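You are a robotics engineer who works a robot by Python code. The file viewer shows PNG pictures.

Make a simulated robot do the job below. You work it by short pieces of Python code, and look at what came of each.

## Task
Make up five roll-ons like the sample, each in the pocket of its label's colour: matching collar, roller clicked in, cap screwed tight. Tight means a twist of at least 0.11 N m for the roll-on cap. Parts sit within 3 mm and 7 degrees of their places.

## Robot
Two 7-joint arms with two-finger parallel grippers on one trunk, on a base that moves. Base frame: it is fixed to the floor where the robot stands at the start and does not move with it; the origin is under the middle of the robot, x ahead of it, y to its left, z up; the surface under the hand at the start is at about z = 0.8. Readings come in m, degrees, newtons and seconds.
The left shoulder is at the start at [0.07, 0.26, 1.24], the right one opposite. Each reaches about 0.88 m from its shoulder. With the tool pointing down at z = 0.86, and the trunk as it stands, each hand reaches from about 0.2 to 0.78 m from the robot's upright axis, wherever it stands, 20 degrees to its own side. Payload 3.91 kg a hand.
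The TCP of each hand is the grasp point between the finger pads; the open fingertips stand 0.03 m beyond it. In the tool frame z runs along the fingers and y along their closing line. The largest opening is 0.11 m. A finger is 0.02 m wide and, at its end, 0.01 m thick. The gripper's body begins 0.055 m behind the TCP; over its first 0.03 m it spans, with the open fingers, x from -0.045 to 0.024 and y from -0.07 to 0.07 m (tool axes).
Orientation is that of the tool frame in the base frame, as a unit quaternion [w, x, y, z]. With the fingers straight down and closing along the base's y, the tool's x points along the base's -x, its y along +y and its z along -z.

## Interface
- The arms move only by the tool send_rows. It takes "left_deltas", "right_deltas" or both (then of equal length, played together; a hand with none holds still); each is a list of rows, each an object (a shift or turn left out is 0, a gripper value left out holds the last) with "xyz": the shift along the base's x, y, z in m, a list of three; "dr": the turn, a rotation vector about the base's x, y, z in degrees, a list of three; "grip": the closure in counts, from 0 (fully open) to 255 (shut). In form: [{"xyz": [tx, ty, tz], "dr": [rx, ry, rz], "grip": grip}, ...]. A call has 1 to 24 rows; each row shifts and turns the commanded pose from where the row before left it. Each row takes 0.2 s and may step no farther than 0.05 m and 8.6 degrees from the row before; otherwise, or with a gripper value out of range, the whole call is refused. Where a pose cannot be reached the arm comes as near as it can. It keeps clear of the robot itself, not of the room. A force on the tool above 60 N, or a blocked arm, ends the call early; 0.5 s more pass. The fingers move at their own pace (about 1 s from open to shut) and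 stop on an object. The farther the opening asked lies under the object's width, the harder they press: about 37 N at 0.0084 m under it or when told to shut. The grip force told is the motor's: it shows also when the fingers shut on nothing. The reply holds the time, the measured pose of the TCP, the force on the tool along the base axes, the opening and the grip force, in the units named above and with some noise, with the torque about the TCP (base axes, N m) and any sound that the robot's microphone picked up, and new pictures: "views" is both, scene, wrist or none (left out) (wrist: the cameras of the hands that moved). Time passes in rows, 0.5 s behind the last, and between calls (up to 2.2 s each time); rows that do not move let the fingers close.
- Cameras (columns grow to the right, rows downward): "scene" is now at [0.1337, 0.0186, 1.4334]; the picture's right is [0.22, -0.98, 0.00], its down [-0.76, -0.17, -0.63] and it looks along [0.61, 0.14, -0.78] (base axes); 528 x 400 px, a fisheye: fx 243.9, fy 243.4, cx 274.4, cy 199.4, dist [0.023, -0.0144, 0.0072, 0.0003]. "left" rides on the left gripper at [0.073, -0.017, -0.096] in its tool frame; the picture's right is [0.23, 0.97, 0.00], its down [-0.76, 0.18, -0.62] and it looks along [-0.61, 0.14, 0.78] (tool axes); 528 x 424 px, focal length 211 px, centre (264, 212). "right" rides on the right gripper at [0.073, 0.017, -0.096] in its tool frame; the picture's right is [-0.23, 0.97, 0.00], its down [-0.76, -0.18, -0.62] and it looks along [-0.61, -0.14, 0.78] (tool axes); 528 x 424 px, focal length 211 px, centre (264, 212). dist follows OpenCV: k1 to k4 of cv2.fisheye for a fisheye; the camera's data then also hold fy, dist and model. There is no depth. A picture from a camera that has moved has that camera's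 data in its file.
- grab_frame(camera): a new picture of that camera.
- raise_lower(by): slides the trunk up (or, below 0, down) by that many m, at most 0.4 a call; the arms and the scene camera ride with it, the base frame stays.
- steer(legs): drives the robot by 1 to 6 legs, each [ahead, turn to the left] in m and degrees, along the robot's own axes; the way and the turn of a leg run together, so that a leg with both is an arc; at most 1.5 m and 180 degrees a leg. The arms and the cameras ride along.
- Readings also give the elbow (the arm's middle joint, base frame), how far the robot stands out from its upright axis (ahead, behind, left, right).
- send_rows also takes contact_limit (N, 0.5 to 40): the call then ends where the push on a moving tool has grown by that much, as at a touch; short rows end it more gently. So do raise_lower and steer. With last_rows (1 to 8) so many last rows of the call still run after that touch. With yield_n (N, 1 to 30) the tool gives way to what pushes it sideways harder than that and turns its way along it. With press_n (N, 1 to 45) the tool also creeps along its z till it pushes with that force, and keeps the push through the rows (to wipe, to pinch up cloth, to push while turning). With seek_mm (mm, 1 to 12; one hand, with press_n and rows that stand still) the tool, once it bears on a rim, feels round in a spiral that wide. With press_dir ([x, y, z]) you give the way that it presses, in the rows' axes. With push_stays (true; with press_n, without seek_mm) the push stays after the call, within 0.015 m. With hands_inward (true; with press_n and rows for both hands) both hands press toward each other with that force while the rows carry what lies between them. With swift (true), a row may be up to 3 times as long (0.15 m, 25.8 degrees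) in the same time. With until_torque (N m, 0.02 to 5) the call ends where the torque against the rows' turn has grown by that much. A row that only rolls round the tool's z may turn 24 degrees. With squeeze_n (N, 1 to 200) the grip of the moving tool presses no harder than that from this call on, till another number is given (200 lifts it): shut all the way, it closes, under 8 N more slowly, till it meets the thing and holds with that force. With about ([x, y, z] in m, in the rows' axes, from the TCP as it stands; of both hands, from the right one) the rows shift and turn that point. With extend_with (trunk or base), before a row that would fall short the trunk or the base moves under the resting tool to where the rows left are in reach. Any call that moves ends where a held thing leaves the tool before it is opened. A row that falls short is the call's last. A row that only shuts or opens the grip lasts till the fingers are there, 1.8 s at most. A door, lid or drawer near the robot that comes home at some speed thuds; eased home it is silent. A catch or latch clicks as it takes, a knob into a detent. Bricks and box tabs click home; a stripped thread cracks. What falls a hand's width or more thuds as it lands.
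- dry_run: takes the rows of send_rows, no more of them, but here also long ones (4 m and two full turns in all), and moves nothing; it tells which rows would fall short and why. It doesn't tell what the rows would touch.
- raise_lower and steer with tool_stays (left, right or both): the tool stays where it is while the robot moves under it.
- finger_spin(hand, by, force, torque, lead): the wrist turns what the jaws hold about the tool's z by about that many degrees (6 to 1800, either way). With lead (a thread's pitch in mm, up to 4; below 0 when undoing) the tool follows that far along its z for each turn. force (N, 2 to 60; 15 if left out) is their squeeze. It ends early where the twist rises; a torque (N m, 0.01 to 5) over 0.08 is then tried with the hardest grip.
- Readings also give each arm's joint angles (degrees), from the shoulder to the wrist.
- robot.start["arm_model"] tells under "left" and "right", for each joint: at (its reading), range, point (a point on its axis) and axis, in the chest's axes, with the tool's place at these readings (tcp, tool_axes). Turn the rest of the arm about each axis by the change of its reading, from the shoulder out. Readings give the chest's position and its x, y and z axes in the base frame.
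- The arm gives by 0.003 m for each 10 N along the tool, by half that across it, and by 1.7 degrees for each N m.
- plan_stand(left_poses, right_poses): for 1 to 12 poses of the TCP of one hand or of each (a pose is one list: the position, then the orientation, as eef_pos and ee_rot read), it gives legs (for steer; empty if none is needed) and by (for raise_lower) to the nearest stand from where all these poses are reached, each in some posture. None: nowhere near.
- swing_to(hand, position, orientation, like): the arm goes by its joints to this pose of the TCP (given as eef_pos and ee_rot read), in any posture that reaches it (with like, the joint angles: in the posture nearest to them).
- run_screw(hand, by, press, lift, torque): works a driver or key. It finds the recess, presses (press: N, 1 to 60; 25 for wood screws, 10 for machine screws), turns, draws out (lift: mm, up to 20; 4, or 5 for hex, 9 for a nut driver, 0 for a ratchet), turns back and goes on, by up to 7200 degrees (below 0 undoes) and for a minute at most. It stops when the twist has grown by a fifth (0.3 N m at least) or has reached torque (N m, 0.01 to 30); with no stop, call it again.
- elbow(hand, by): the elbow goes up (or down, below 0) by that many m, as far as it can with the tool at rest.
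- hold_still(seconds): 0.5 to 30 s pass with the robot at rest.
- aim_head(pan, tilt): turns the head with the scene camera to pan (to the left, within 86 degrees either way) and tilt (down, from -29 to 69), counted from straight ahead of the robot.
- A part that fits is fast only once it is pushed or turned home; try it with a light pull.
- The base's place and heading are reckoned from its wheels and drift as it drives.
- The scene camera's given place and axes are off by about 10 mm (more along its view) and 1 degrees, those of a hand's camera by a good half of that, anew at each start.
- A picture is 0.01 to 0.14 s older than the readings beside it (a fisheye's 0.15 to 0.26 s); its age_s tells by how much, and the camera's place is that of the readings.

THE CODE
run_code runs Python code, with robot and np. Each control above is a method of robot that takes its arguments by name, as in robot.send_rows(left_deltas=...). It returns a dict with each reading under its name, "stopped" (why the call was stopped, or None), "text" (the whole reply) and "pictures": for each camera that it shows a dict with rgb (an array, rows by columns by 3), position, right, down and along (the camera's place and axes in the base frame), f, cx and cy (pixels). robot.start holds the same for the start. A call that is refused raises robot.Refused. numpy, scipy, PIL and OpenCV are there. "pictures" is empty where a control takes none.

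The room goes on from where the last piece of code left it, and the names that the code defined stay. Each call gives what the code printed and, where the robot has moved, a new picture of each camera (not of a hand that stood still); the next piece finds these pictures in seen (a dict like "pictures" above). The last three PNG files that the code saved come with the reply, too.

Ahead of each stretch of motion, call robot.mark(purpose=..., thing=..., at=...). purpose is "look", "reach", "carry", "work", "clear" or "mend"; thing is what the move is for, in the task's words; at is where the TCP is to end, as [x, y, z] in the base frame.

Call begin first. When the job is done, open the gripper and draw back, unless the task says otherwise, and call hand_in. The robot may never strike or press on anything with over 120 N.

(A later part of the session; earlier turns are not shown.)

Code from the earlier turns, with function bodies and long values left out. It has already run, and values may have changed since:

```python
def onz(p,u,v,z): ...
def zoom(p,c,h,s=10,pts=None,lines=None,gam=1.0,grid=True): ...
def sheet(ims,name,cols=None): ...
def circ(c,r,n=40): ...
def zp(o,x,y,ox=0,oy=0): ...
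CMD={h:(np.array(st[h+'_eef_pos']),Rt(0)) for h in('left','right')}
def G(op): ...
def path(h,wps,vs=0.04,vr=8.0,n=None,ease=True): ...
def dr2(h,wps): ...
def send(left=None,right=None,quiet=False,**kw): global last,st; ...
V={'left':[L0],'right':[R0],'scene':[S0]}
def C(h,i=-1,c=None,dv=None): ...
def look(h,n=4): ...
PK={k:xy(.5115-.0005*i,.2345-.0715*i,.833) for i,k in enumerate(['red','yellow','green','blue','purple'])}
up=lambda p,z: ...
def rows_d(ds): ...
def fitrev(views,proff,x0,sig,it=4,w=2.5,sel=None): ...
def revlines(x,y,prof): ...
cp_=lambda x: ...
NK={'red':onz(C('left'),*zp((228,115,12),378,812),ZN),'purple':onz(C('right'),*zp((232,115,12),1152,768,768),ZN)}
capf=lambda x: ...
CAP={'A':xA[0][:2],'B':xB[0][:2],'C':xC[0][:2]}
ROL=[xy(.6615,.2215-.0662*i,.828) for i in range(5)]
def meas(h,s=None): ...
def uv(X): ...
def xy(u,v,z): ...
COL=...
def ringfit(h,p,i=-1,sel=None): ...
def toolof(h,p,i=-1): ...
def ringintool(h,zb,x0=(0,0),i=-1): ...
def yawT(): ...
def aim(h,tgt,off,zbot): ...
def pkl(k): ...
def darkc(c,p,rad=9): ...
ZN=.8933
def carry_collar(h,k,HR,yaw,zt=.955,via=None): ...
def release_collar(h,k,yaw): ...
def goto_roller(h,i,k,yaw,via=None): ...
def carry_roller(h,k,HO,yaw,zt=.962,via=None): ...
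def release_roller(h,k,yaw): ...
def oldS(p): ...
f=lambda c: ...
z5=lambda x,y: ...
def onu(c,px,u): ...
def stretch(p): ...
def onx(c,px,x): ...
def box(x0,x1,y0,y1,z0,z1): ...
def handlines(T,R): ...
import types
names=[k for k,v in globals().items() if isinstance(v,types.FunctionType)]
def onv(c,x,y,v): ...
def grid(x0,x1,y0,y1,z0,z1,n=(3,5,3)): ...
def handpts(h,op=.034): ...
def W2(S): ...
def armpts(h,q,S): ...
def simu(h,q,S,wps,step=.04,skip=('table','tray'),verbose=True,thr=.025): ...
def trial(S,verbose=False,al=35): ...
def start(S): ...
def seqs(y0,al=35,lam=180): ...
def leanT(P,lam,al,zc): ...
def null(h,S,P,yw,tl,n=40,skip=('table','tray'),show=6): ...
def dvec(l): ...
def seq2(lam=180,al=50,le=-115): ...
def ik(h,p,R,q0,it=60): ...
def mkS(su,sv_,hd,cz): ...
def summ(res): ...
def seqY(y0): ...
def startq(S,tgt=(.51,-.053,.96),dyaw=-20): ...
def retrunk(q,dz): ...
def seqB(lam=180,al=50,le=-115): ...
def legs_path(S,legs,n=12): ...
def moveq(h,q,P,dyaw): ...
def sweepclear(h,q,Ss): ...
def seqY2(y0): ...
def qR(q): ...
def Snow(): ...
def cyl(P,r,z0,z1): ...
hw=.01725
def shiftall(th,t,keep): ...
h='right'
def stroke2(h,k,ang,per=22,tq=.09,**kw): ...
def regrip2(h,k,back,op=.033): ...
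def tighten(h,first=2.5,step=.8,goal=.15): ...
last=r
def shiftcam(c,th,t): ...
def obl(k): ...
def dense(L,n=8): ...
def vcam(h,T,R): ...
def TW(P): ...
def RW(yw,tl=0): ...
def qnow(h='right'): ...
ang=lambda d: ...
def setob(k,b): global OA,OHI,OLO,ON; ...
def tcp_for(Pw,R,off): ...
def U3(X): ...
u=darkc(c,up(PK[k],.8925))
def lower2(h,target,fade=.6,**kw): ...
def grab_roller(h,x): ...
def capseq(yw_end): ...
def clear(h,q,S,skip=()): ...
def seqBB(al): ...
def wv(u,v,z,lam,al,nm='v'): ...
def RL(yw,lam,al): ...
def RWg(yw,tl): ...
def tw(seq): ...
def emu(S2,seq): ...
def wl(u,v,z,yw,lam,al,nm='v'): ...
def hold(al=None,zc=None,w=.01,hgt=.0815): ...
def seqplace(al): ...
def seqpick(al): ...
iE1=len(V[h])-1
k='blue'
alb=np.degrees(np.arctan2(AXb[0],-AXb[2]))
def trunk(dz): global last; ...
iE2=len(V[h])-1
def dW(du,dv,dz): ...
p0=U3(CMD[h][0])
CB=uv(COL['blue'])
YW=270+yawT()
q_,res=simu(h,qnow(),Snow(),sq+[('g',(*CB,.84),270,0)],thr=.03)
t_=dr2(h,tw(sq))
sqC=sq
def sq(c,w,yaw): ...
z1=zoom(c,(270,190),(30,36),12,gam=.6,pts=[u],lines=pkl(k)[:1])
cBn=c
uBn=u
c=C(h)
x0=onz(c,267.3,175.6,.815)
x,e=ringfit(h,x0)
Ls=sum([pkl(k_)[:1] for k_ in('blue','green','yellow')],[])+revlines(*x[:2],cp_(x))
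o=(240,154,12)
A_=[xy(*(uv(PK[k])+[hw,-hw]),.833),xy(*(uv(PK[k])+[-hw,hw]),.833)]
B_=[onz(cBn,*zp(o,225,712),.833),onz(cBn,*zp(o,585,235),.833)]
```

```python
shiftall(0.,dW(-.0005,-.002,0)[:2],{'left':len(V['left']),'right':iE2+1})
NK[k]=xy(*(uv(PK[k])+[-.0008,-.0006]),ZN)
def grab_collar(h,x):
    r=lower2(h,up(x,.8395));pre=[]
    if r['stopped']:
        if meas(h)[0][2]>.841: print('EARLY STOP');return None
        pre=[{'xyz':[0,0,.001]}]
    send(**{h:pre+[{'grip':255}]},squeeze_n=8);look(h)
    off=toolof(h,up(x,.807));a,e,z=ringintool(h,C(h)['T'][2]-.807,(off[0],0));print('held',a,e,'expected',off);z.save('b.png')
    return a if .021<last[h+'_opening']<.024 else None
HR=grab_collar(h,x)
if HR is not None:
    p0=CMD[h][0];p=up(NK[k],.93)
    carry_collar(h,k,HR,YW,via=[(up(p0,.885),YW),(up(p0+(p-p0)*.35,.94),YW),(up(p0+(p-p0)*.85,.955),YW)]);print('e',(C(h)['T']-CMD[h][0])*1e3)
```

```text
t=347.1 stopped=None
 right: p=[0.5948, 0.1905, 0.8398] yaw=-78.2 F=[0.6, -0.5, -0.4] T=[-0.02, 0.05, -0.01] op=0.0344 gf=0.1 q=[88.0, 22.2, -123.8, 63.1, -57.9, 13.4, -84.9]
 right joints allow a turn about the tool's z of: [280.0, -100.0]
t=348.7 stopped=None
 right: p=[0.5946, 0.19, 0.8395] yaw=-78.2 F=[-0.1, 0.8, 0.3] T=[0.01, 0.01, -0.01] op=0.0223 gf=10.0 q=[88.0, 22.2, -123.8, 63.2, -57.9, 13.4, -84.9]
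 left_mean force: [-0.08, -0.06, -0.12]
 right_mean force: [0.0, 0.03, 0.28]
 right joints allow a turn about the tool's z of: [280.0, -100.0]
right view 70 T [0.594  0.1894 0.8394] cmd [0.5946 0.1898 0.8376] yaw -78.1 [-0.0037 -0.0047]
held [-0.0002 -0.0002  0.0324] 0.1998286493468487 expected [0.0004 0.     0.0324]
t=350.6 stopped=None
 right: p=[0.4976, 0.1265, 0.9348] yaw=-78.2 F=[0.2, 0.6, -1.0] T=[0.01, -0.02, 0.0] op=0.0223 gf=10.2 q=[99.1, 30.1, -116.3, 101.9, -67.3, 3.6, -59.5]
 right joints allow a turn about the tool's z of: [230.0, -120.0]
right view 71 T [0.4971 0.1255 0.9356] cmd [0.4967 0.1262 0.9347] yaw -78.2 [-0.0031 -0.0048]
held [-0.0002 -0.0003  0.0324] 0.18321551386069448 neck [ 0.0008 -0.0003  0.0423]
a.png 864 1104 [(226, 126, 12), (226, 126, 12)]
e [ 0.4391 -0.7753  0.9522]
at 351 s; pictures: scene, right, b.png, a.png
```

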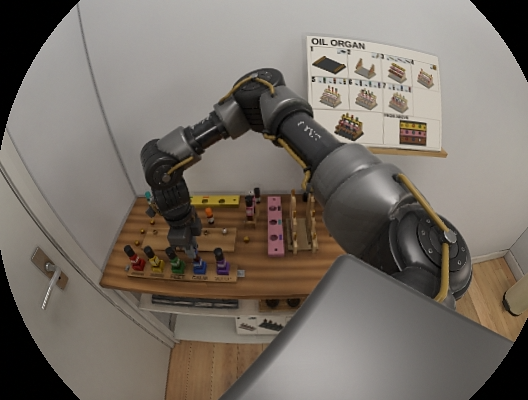

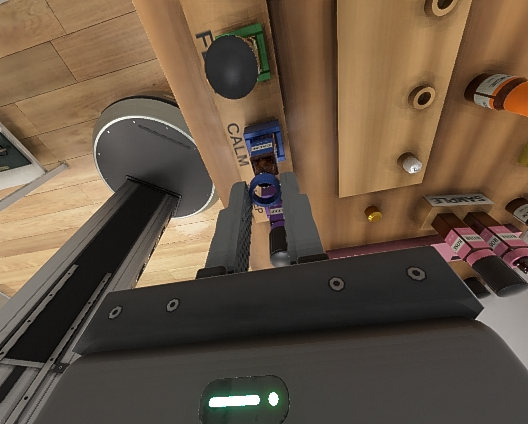

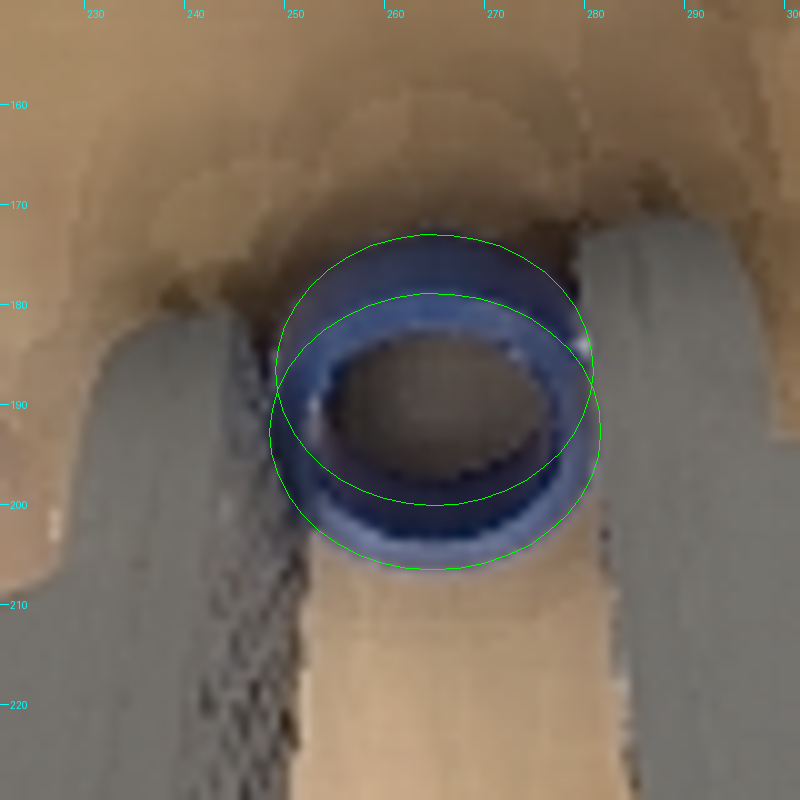

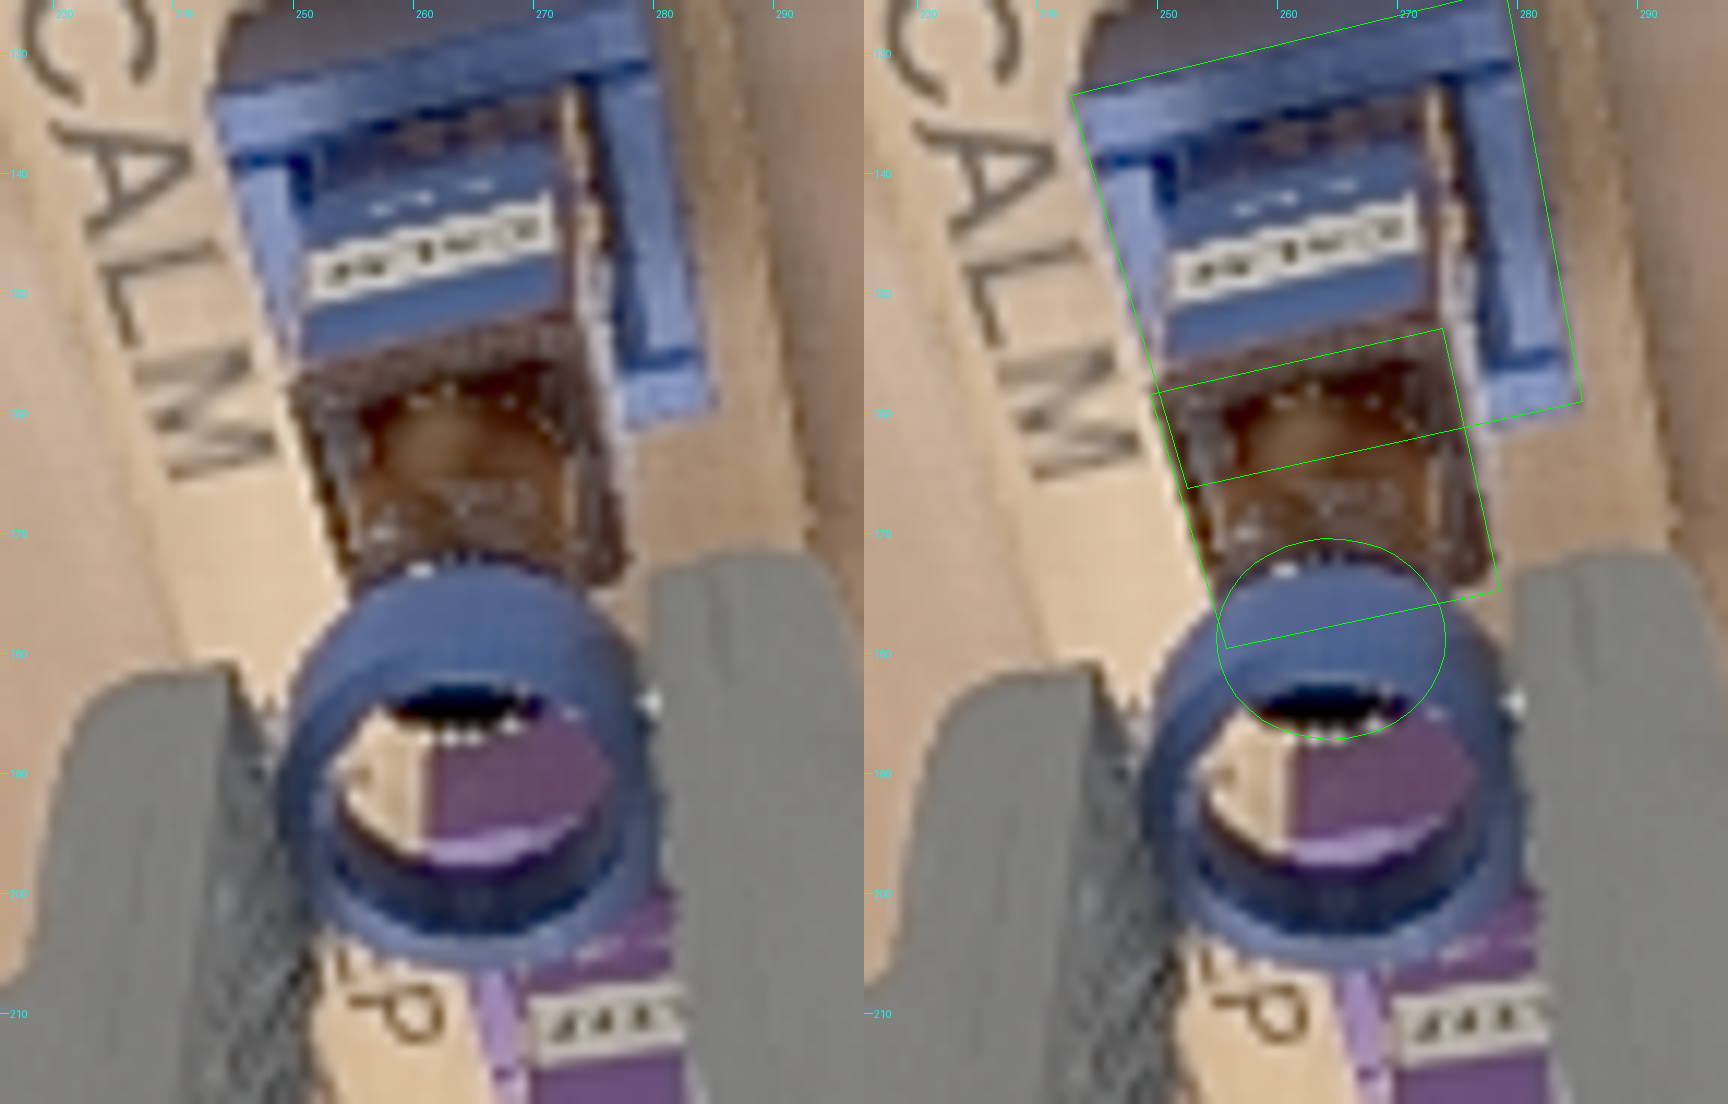

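```python
r=lower2(h,aim(h,NK[k],HR,.8957),fade=.4,limit=3,step=.004);look(h);c=C(h);off=toolof(h,NK[k])-HR;print('neck-collar',off)
ok=False
if np.linalg.norm(off[:2])<.0013:
    r=lower2(h,aim(h,NK[k],HR,.8725),fade=.3,limit=3,step=.004);look(h);b=C(h)['T'][2]-HR[2];print('collar bottom',b);ok=b<.8755
z0=zoom(C(h),(262,180),(34,44),10,gam=.6);z0.save('b.png')
if ok:
    z1=release_collar(h,k,YW);R5=uv(ROL[4])
    seq=[('v',(.575,0,.945),270,0),('v2',(.645,-.035,.92),270,0),('h',(*R5,.89),270,0),('c',(*R5,.849),270,0)];q_,res=simu(h,qnow(),Snow(),seq,thr=.03)
    x,z2=goto_roller(h,4,k,YW,[(TW(s_[1]),YW) for s_ in seq[:2]]);sheet([z1,z2],'a.png');print('e',(C(h)['T']-CMD[h][0])*1e3)
```

```text
t=351.5 stopped=None
 right: p=[0.497, 0.1269, 0.9276] yaw=-78.2 F=[0.1, -0.1, 0.5] T=[0.02, 0.0, -0.02] op=0.0223 gf=9.9 q=[98.2, 29.8, -116.5, 101.2, -66.8, 3.0, -59.8]
 right joints allow a turn about the tool's z of: [230.0, -120.0]
right view 72 T [0.4964 0.1261 0.9283] cmd [0.4965 0.1269 0.9271] yaw -78.2 [-0.0023 -0.0047]
neck-collar [0.0003 0.0004 0.0026]
t=353.1 stopped=None
 right: p=[0.4956, 0.127, 0.9044] yaw=-78.2 F=[0.5, -0.8, 0.3] T=[0.0, 0.01, -0.02] op=0.0223 gf=10.2 q=[95.6, 29.3, -117.1, 99.7, -65.3, 1.1, -60.7]
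 right joints allow a turn about the tool's z of: [230.0, -120.0]
right view 73 T [0.4955 0.1263 0.9056] cmd [0.4969 0.1269 0.9037] yaw -78.2 [-0.0026 -0.0048]
collar bottom 0.8732869279730191
t=354.5 stopped=None
 right: p=[0.4959, 0.1271, 0.9421] yaw=-78.2 F=[0.0, -0.5, 0.1] T=[0.03, -0.04, 0.0] op=0.0343 gf=0.0 q=[99.5, 30.2, -115.3, 102.1, -68.4, 4.1, -59.2]
 right joints allow a turn about the tool's z of: [230.0, -120.0]
right view 74 T [0.4958 0.1265 0.9428] cmd [0.4969 0.1269 0.942 ] yaw -78.2 [-0.0029 -0.004 ]
blue neck [0.4974 0.1256 0.8933] was [0.4966 0.126  0.8933]
v         [ 101   35 -118   95  -68    7  -72] elb [ 0.6  -0.22  1.3 ] ro blue:19(hand)
v2        [  99   40 -122   85  -64    9  -85] elb [ 0.61 -0.25  1.28] 
h         [  95   40 -123   80  -61    9  -89] elb [ 0.61 -0.25  1.26] sample:27(hand)
c         [  90   38 -124   77  -57    8  -90] elb [ 0.6  -0.24  1.24] sample:22(hand)
t=356.7 stopped=None
 right: p=[0.658, 0.0961, 0.8733] yaw=-78.1 F=[0.8, 0.1, -0.1] T=[-0.03, -0.01, 0.0] op=0.0273 gf=0.0 q=[94.1, 39.5, -123.9, 79.6, -59.8, 8.5, -88.8]
 right joints allow a turn about the tool's z of: [270.0, -90.0]
right view 75 T [0.6574 0.0956 0.8737] cmd [0.6581 0.0972 0.872 ] yaw -78.0 [-0.0001 -0.0021]
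roller [0.6562 0.0977] 0.28474308891735267 [-1.9665  0.5211] [ 0.0024 -0.0007  0.057 ]
a.png 680 880 [(228, 121, 10), (228, 126, 10)]
e [-0.7304 -1.5822  1.681 ]
at 357 s; pictures: scene, right, b.png, a.png
```

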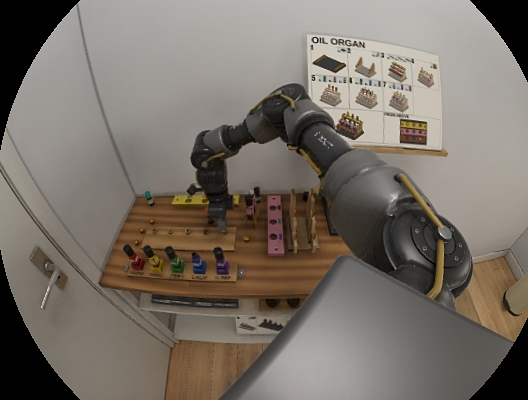

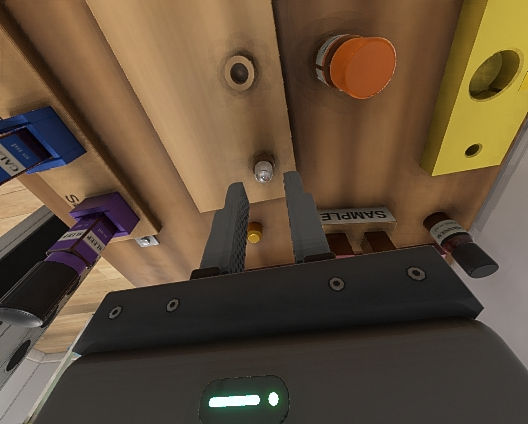

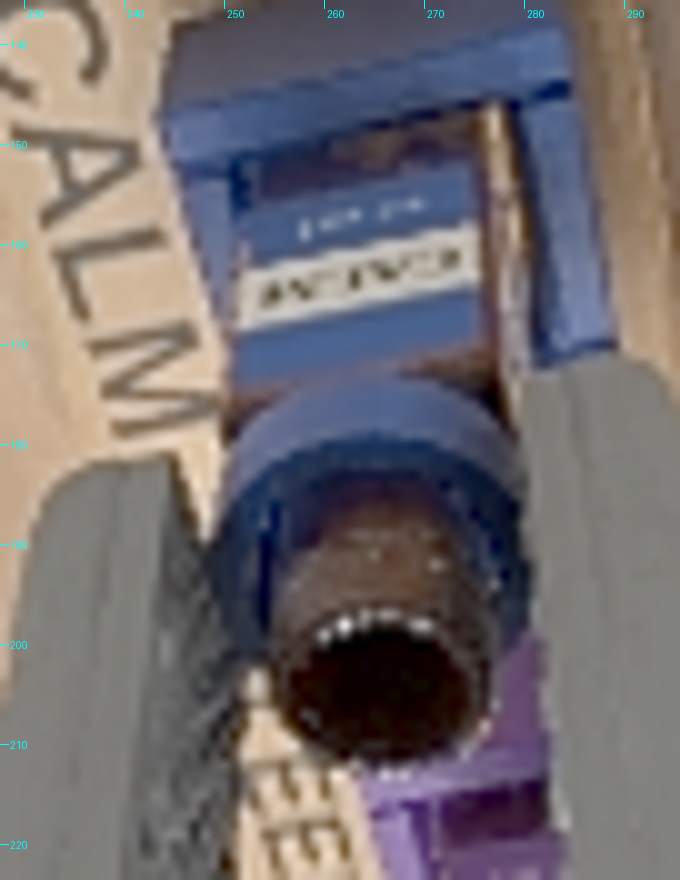

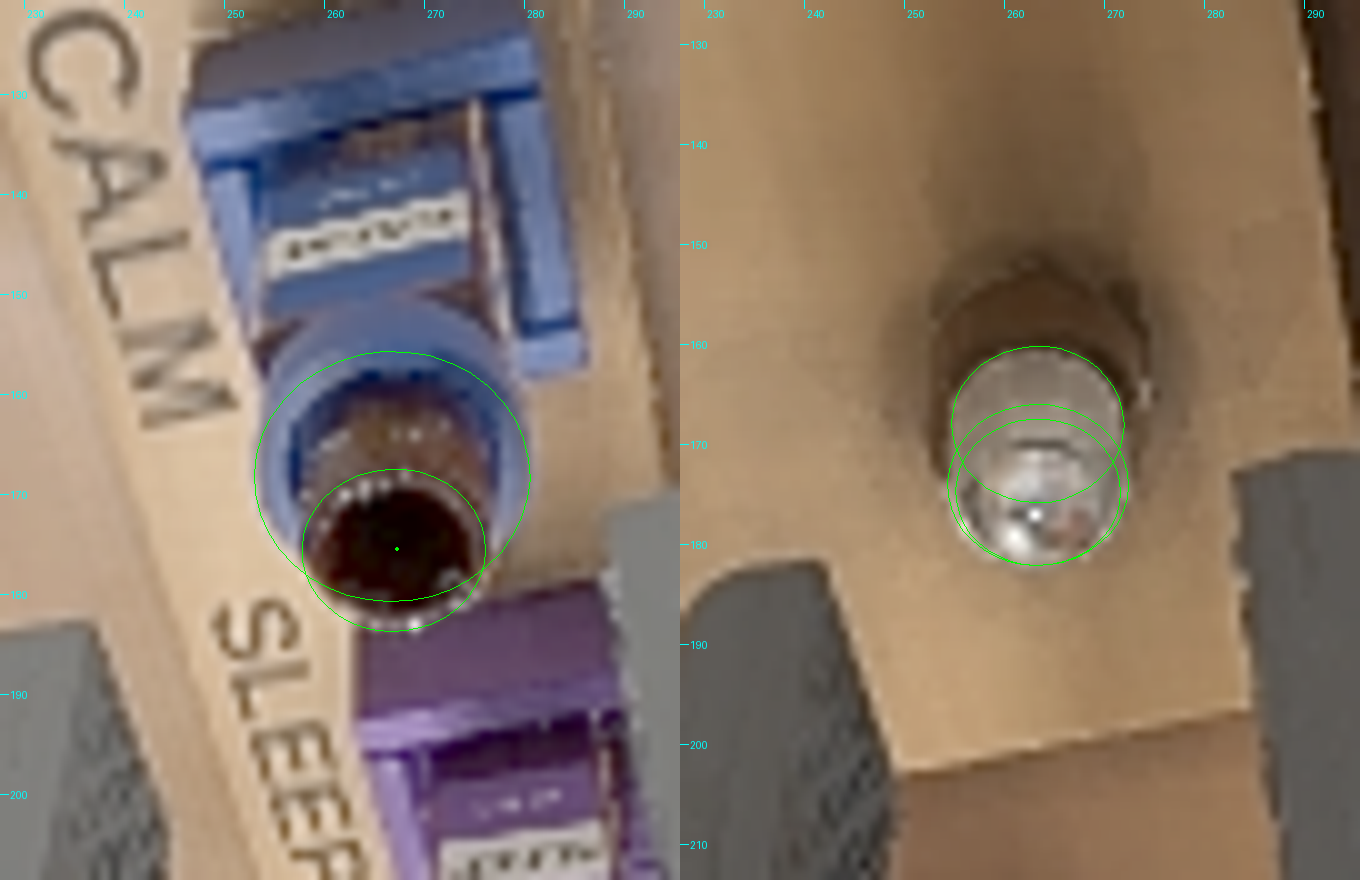

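```python
HO=grab_roller(h,x)
if HO is not None:
    carry_roller(h,k,HO,YW,via=[(TW((.645,-.033,.915)),YW),(TW((.575,0,.962)),YW)]);print('e',(C(h)['T']-CMD[h][0])*1e3)
```

```text
t=358.2 stopped=None
 right: p=[0.6551, 0.0974, 0.8476] yaw=-78.1 F=[0.2, 0.1, 0.1] T=[0.0, -0.01, 0.01] op=0.0265 gf=0.0 q=[90.6, 37.9, -124.7, 76.8, -56.5, 7.9, -89.2]
 right joints allow a turn about the tool's z of: [270.0, -90.0]
right view 76 T [0.6553 0.0977 0.8483] cmd [0.6565 0.0983 0.8473] yaw -78.0 [-0.0009 -0.0009]
before [-0.0001  0.0009  0.0316]
t=359.8 stopped=None
 right: p=[0.6568, 0.098, 0.8486] yaw=-78.1 F=[2.6, 0.5, -0.2] T=[0.06, -0.05, -0.02] op=0.0135 gf=7.0 q=[90.7, 37.9, -124.7, 76.8, -56.6, 7.8, -89.1]
 left_mean force: [0.06, 0.04, -0.1]
 right_mean force: [0.59, -0.02, 0.24]
 right joints allow a turn about the tool's z of: [270.0, -90.0]
right view 77 T [0.6562 0.0982 0.849 ] cmd [0.6565 0.0983 0.8473] yaw -78.1 [ 0.0013 -0.0003]
held [-0.0009 -0.0003  0.0323] 0.32945078558467955 expected [-0.0005 -0.0002  0.0323]
t=362.3 stopped=None
 right: p=[0.4944, 0.1266, 0.943] yaw=-78.1 F=[0.2, 0.7, 0.4] T=[0.06, 0.02, -0.02] op=0.0135 gf=6.7 q=[99.4, 30.0, -115.3, 102.6, -68.3, 3.6, -58.8]
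 right joints allow a turn about the tool's z of: [230.0, -120.0]
right view 78 T [0.494  0.1259 0.9439] cmd [0.497  0.1263 0.9406] yaw -78.1 [-0.0008 -0.0016]
neck [-0.0008  0.0031  0.0506] roller [-0.0007  0.      0.0323]
a.png 840 1064 [(232, 142, 14), (232, 142, 14)]
e [-2.9986 -0.4564  3.2299]
at 362 s; pictures: scene, right, a.png
```

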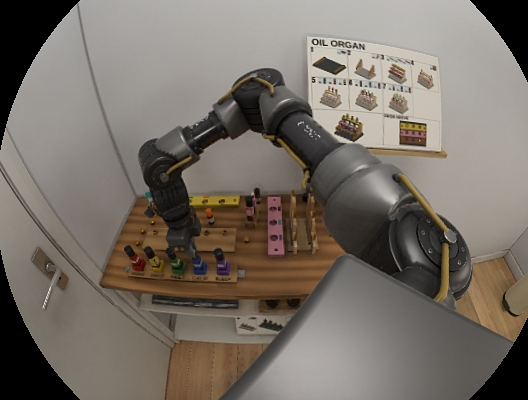

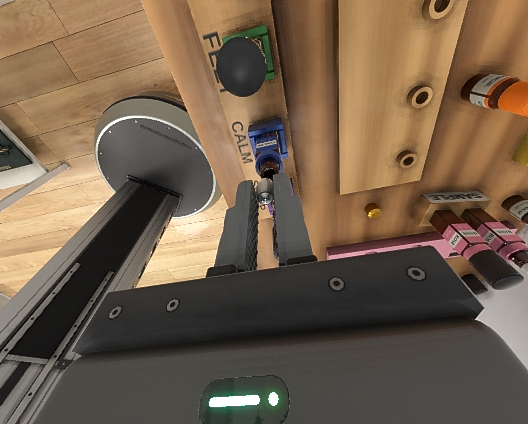

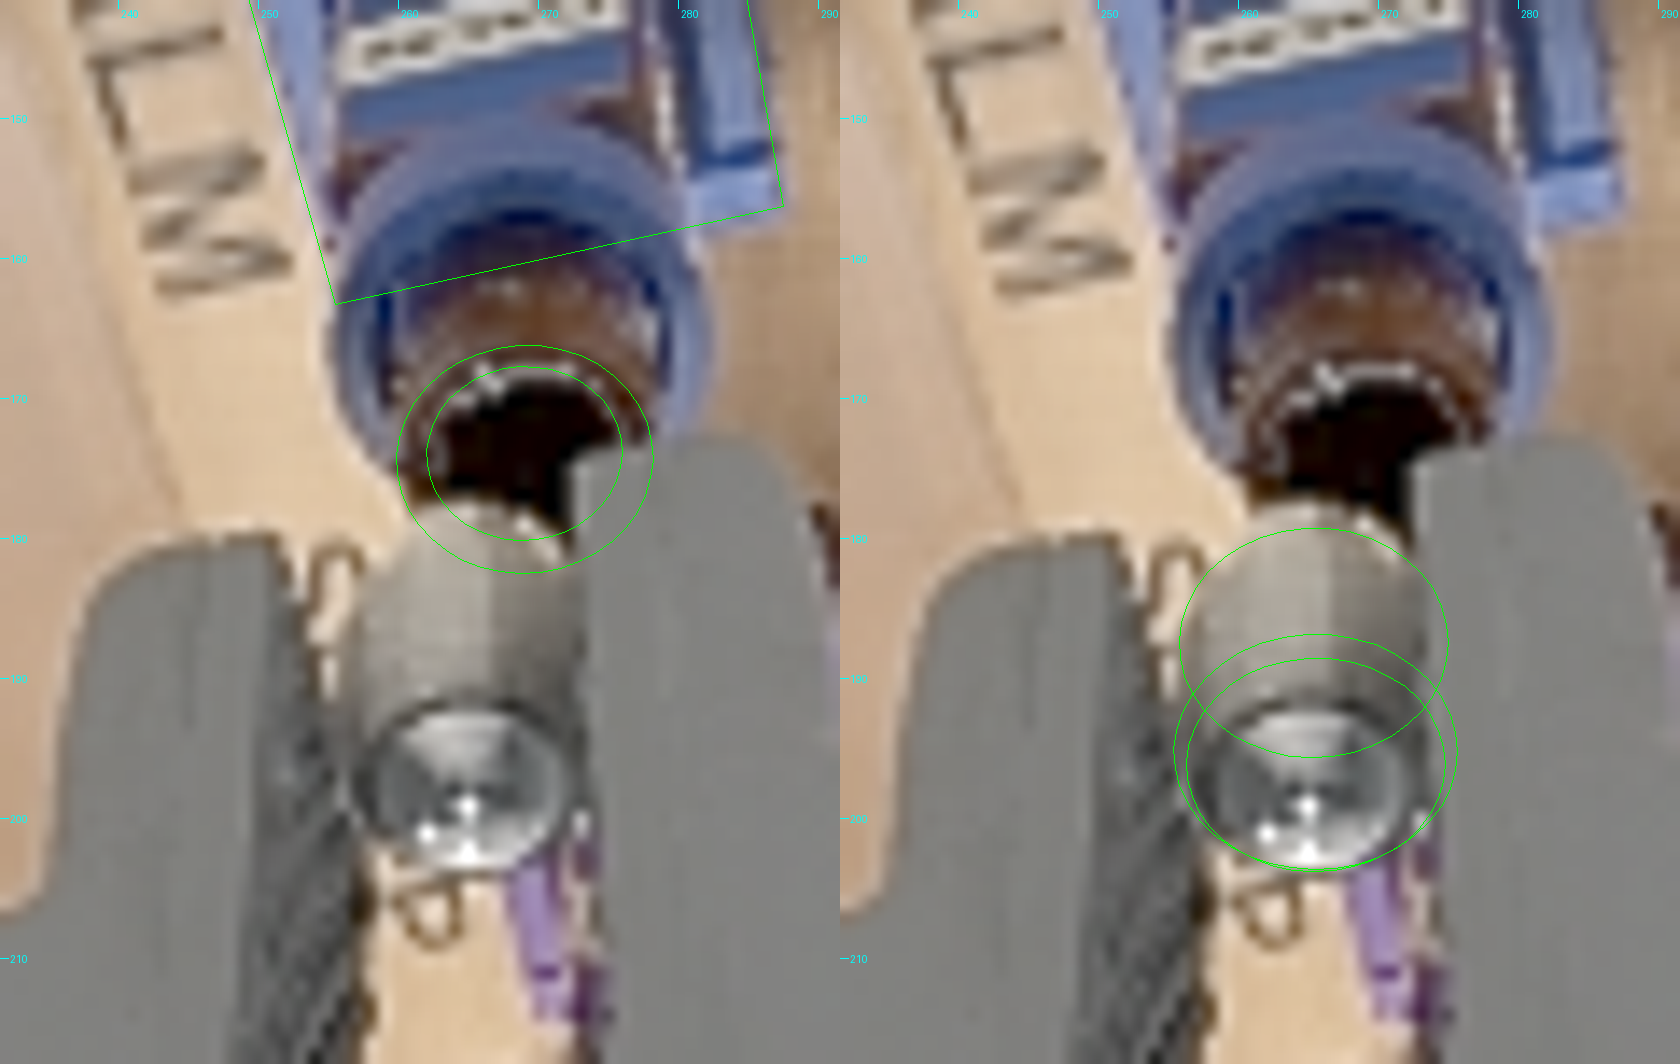

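```python
TIP=np.array([-.0013,0,.0403]);c=C(h);NK[k]=up(NK[k]+c['R']@np.array([-.0003,.0002,0]),ZN)
Tdes=up(NK[k],ZN+.0015)-c['R']@TIP;d=Tdes-np.array([-.0008,-.0006,.0017])-CMD[h][0];print(d*1e3)
robot.mark(purpose='work',thing='roller of the blue roll-on',at=[*NK[k][:2],.926])
r=send(right=rows_d([[d[0],d[1],d[2]*.4],[0,0,d[2]*.35],[0,0,d[2]*.25]]),contact_limit=2.5);look(h,6);c=C(h)
print('tip - neck',(c['T']+c['R']@TIP-NK[k])*1e3,'e',(c['T']-CMD[h][0])*1e3)
L=[circ(up(NK[k],ZN),.0055),circ(up(NK[k],ZN),.0072)]
sheet([zoom(c,(264,180),(22,30),14,gam=.6,lines=L),zoom(c,(264,180),(22,30),14,gam=.9)],'a.png')
```

```text
[ 0.958   1.0371 -7.2376]
t=363.3 stopped=None
 right: p=[0.4966, 0.1268, 0.935] yaw=-78.1 F=[0.1, 0.3, 0.0] T=[0.01, 0.01, 0.02] op=0.0135 gf=7.0 q=[98.4, 29.9, -115.7, 101.6, -67.7, 3.1, -59.7]
 right joints allow a turn about the tool's z of: [230.0, -120.0]
right view 79 T [0.4954 0.1262 0.9353] cmd [0.498  0.1274 0.9334] yaw -78.0 [-0.0011 -0.0036]
tip - neck [-1.7254 -0.6863  1.6985] e [-2.5146 -1.2068  1.8958]
a.png 616 840 [(242, 150, 14), (242, 150, 14)]
at 363 s; pictures: scene, right, a.png
```

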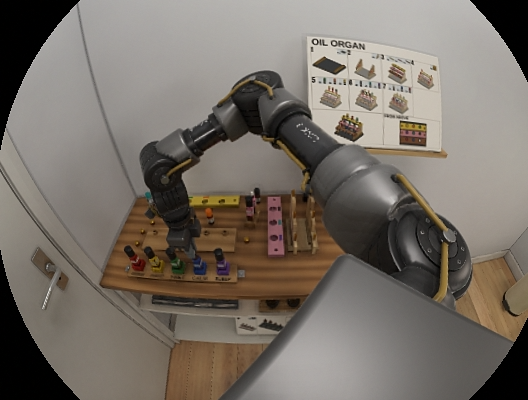

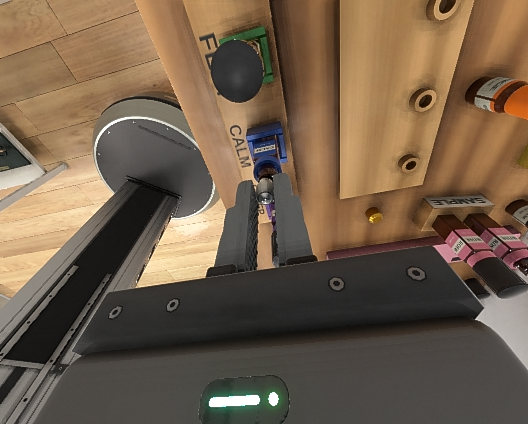

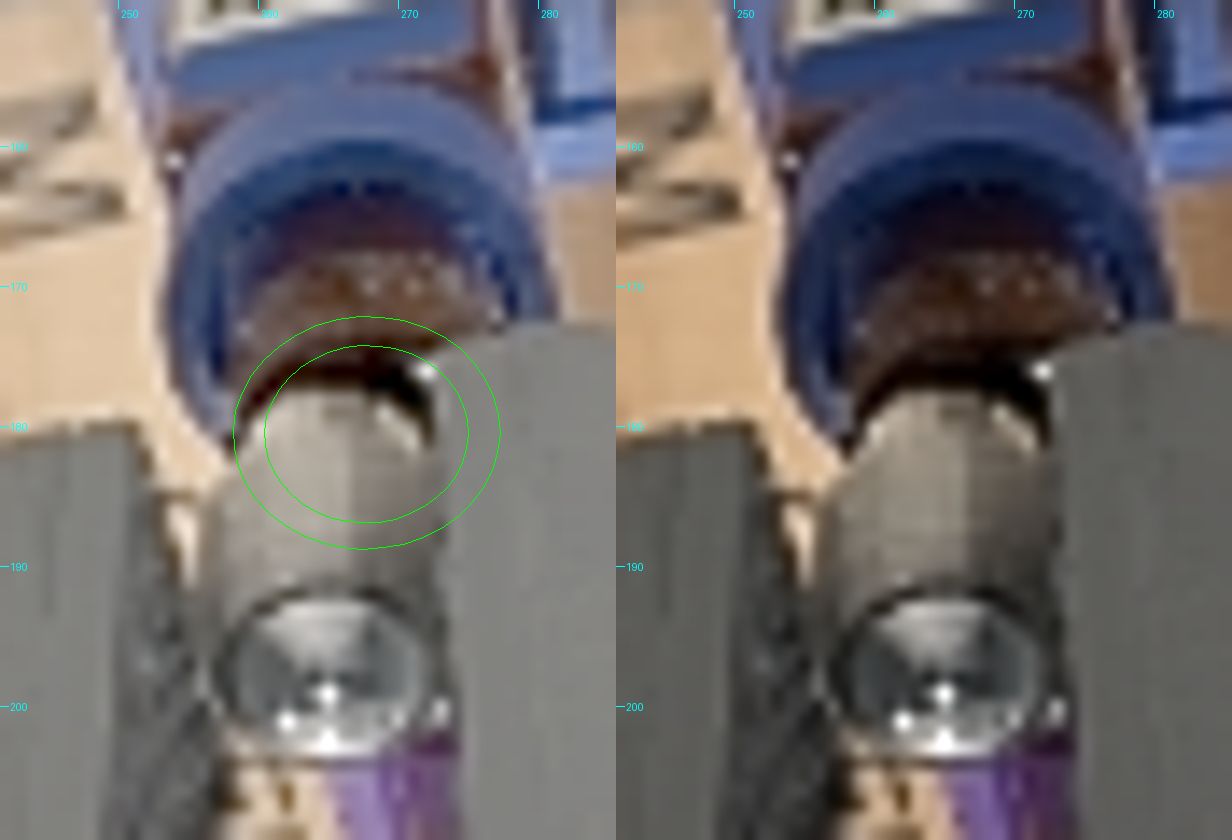

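```python
send(right=rows_d([[.0014,.0006,-.0006]]));look(h,6);c=C(h);dd=c['T']+c['R']@TIP-NK[k]
print('tip - neck',dd*1e3,'e',(c['T']-CMD[h][0])*1e3)
sheet([zoom(c,(264,180),(22,30),14,gam=.6,lines=L),zoom(c,(264,180),(22,30),14,gam=.9)],'b.png')
if np.linalg.norm(dd[:2])<.0008:
    r=send(right=rows_d([[-dd[0]*.5,-dd[1]*.5,-.0006],[0,0,-.001],[0,0,-.0012],[0,0,-.0015]]),contact_limit=2.5);look(h,4);c=C(h);dd=c['T']+c['R']@TIP-NK[k];print('tip - neck',dd*1e3)
    if dd[2]<-.0015:
        r=send(right=rows_d([[0,0,-.003]]*4),contact_limit=7);look(h,6);c=C(h);print('tip - neck',(c['T']+c['R']@TIP-NK[k])*1e3)
    sheet([zoom(c,(262,182),(30,38),12,gam=.6)],'a.png')
```

```text
t=363.9 stopped=None
 right: p=[0.498, 0.1277, 0.9352] yaw=-78.1 F=[0.1, 0.0, -0.1] T=[-0.01, 0.01, 0.01] op=0.0135 gf=7.2 q=[98.4, 30.0, -115.7, 101.4, -67.6, 3.1, -59.9]
 right joints allow a turn about the tool's z of: [230.0, -120.0]
right view 80 T [0.4971 0.127  0.9355] cmd [0.4994 0.128  0.9328] yaw -78.0 [-0.0023 -0.0018]
tip - neck [-0.0797  0.1827  1.9441] e [-2.2199 -1.0112  2.7442]
b.png 616 840 [(242, 150, 14), (242, 150, 14)]
t=365.1 stopped=None
 right: p=[0.4989, 0.1269, 0.9302] yaw=-78.1 F=[-0.4, 0.7, 0.8] T=[0.02, 0.01, 0.0] op=0.0133 gf=6.1 q=[98.0, 30.1, -115.9, 101.0, -67.4, 2.8, -60.3]
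 right joints allow a turn about the tool's z of: [230.0, -120.0]
right view 81 T [0.4988 0.1264 0.9314] cmd [0.4994 0.1279 0.9285] yaw -78.1 [-0.0003 -0.0019]
tip - neck [ 1.6837 -0.4272 -2.1857]
t=366.5 stopped=stopped in row 4 (right hand): the force on the tool changed by as much as was asked; the commanded pose now lies on the row's line, as far along as the tool got
 right: p=[0.4982, 0.1278, 0.9254] yaw=-78.1 F=[0.3, -0.3, 0.4] T=[-0.01, -0.05, -0.03] op=0.0133 gf=6.7 q=[97.3, 30.0, -115.9, 100.6, -67.1, 2.3, -60.6]
 right joints allow a turn about the tool's z of: [230.0, -120.0]
 heard: snap
 stopped in row 4 (right hand): the force on the tool changed by as much as was asked; the commanded pose now lies on the row's line, as far along as the tool got
right view 82 T [0.4984 0.1269 0.9262] cmd [0.4982 0.1278 0.9254] yaw -78.1 [-0.0011 -0.0014]
tip - neck [ 1.2393  0.1497 -7.3702]
a.png 720 912 [(232, 144, 12)]
at 367 s; pictures: scene, right, b.png, a.png
```

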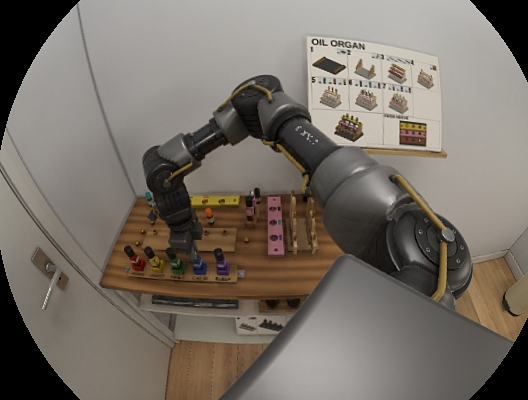

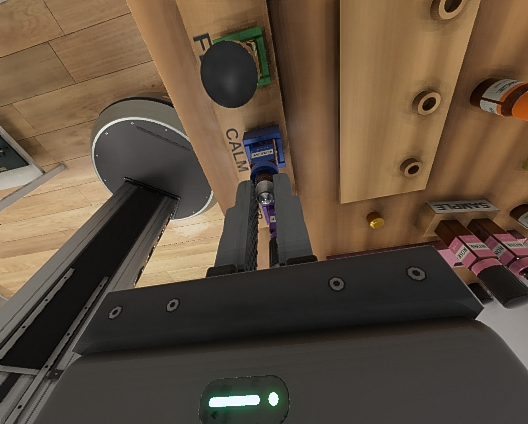

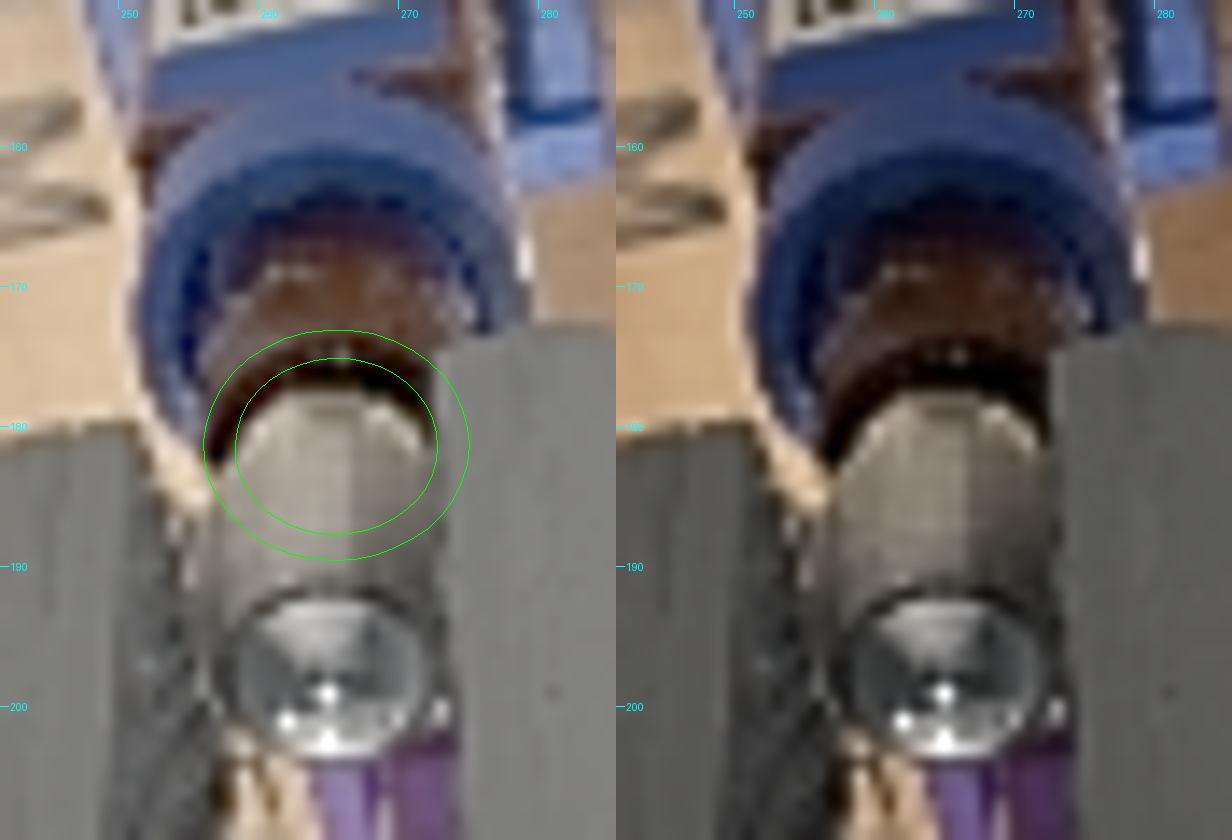

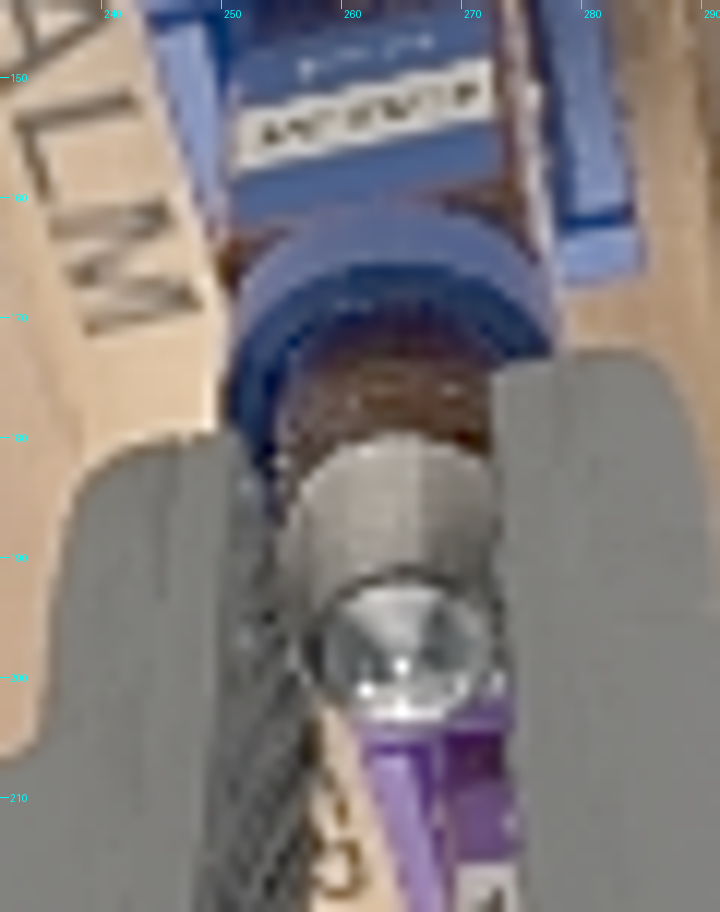

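```python
z=release_roller(h,k,YW)
setob('ro blue',(.499,.521,.008,.03,.8,.907))
c1,c2=C(h,iE1),C(h,iE2)
x1,e1=fitrev([c1],capf,[*CAP['E'][:2],.0124,.8,.83],[.004,.004,1e-5,1e-5,1e-5],it=6,w=3)
x2,e2=fitrev([c2],capf,[*CAP['E'][:2],.0124,.8,.83],[.004,.004,1e-5,1e-5,1e-5],it=6,w=4);print(uv(x1),e1,uv(x2),e2)
L=revlines(*x2[:2],capf(x2))+dense(obl('pn1 c')+obl('pn1 pin')+obl('rail1'))+[np.array([xy(.876,v_,.8) for v_ in np.linspace(-.6,-.2,9)]),np.array([xy(.862,v_,.8) for v_ in np.linspace(-.6,-.2,9)])]
zoom(c2,(420,130),(108,90),7,gam=.8,lines=L).save('a.png')
sheet([z,zoom(c1,(110,190),(70,50),7,gam=.8,lines=L)],'b.png')
```

```text
t=367.8 stopped=None
 right: p=[0.5006, 0.13, 0.9578] yaw=-78.1 F=[0.0, -0.4, -0.2] T=[-0.02, 0.02, 0.01] op=0.0343 gf=0.1 q=[100.8, 30.6, -114.3, 102.1, -69.8, 5.2, -59.8]
 right joints allow a turn about the tool's z of: [230.0, -120.0]
right view 83 T [0.5001 0.1291 0.9595] cmd [0.4982 0.1278 0.96  ] yaw -78.0 [-0.0003 -0.0007]
blue roller [0.4982 0.1262] 0.13059810438695235 neck was [0.4974 0.1254 0.8933]
[ 0.8289 -0.3471] 0.19502599296199363 [ 0.8293 -0.3428] 0.17147231728150286
b.png 980 960 [(225, 119, 10), (40, 140, 7)]
at 368 s; pictures: scene, right, a.png, b.png
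```

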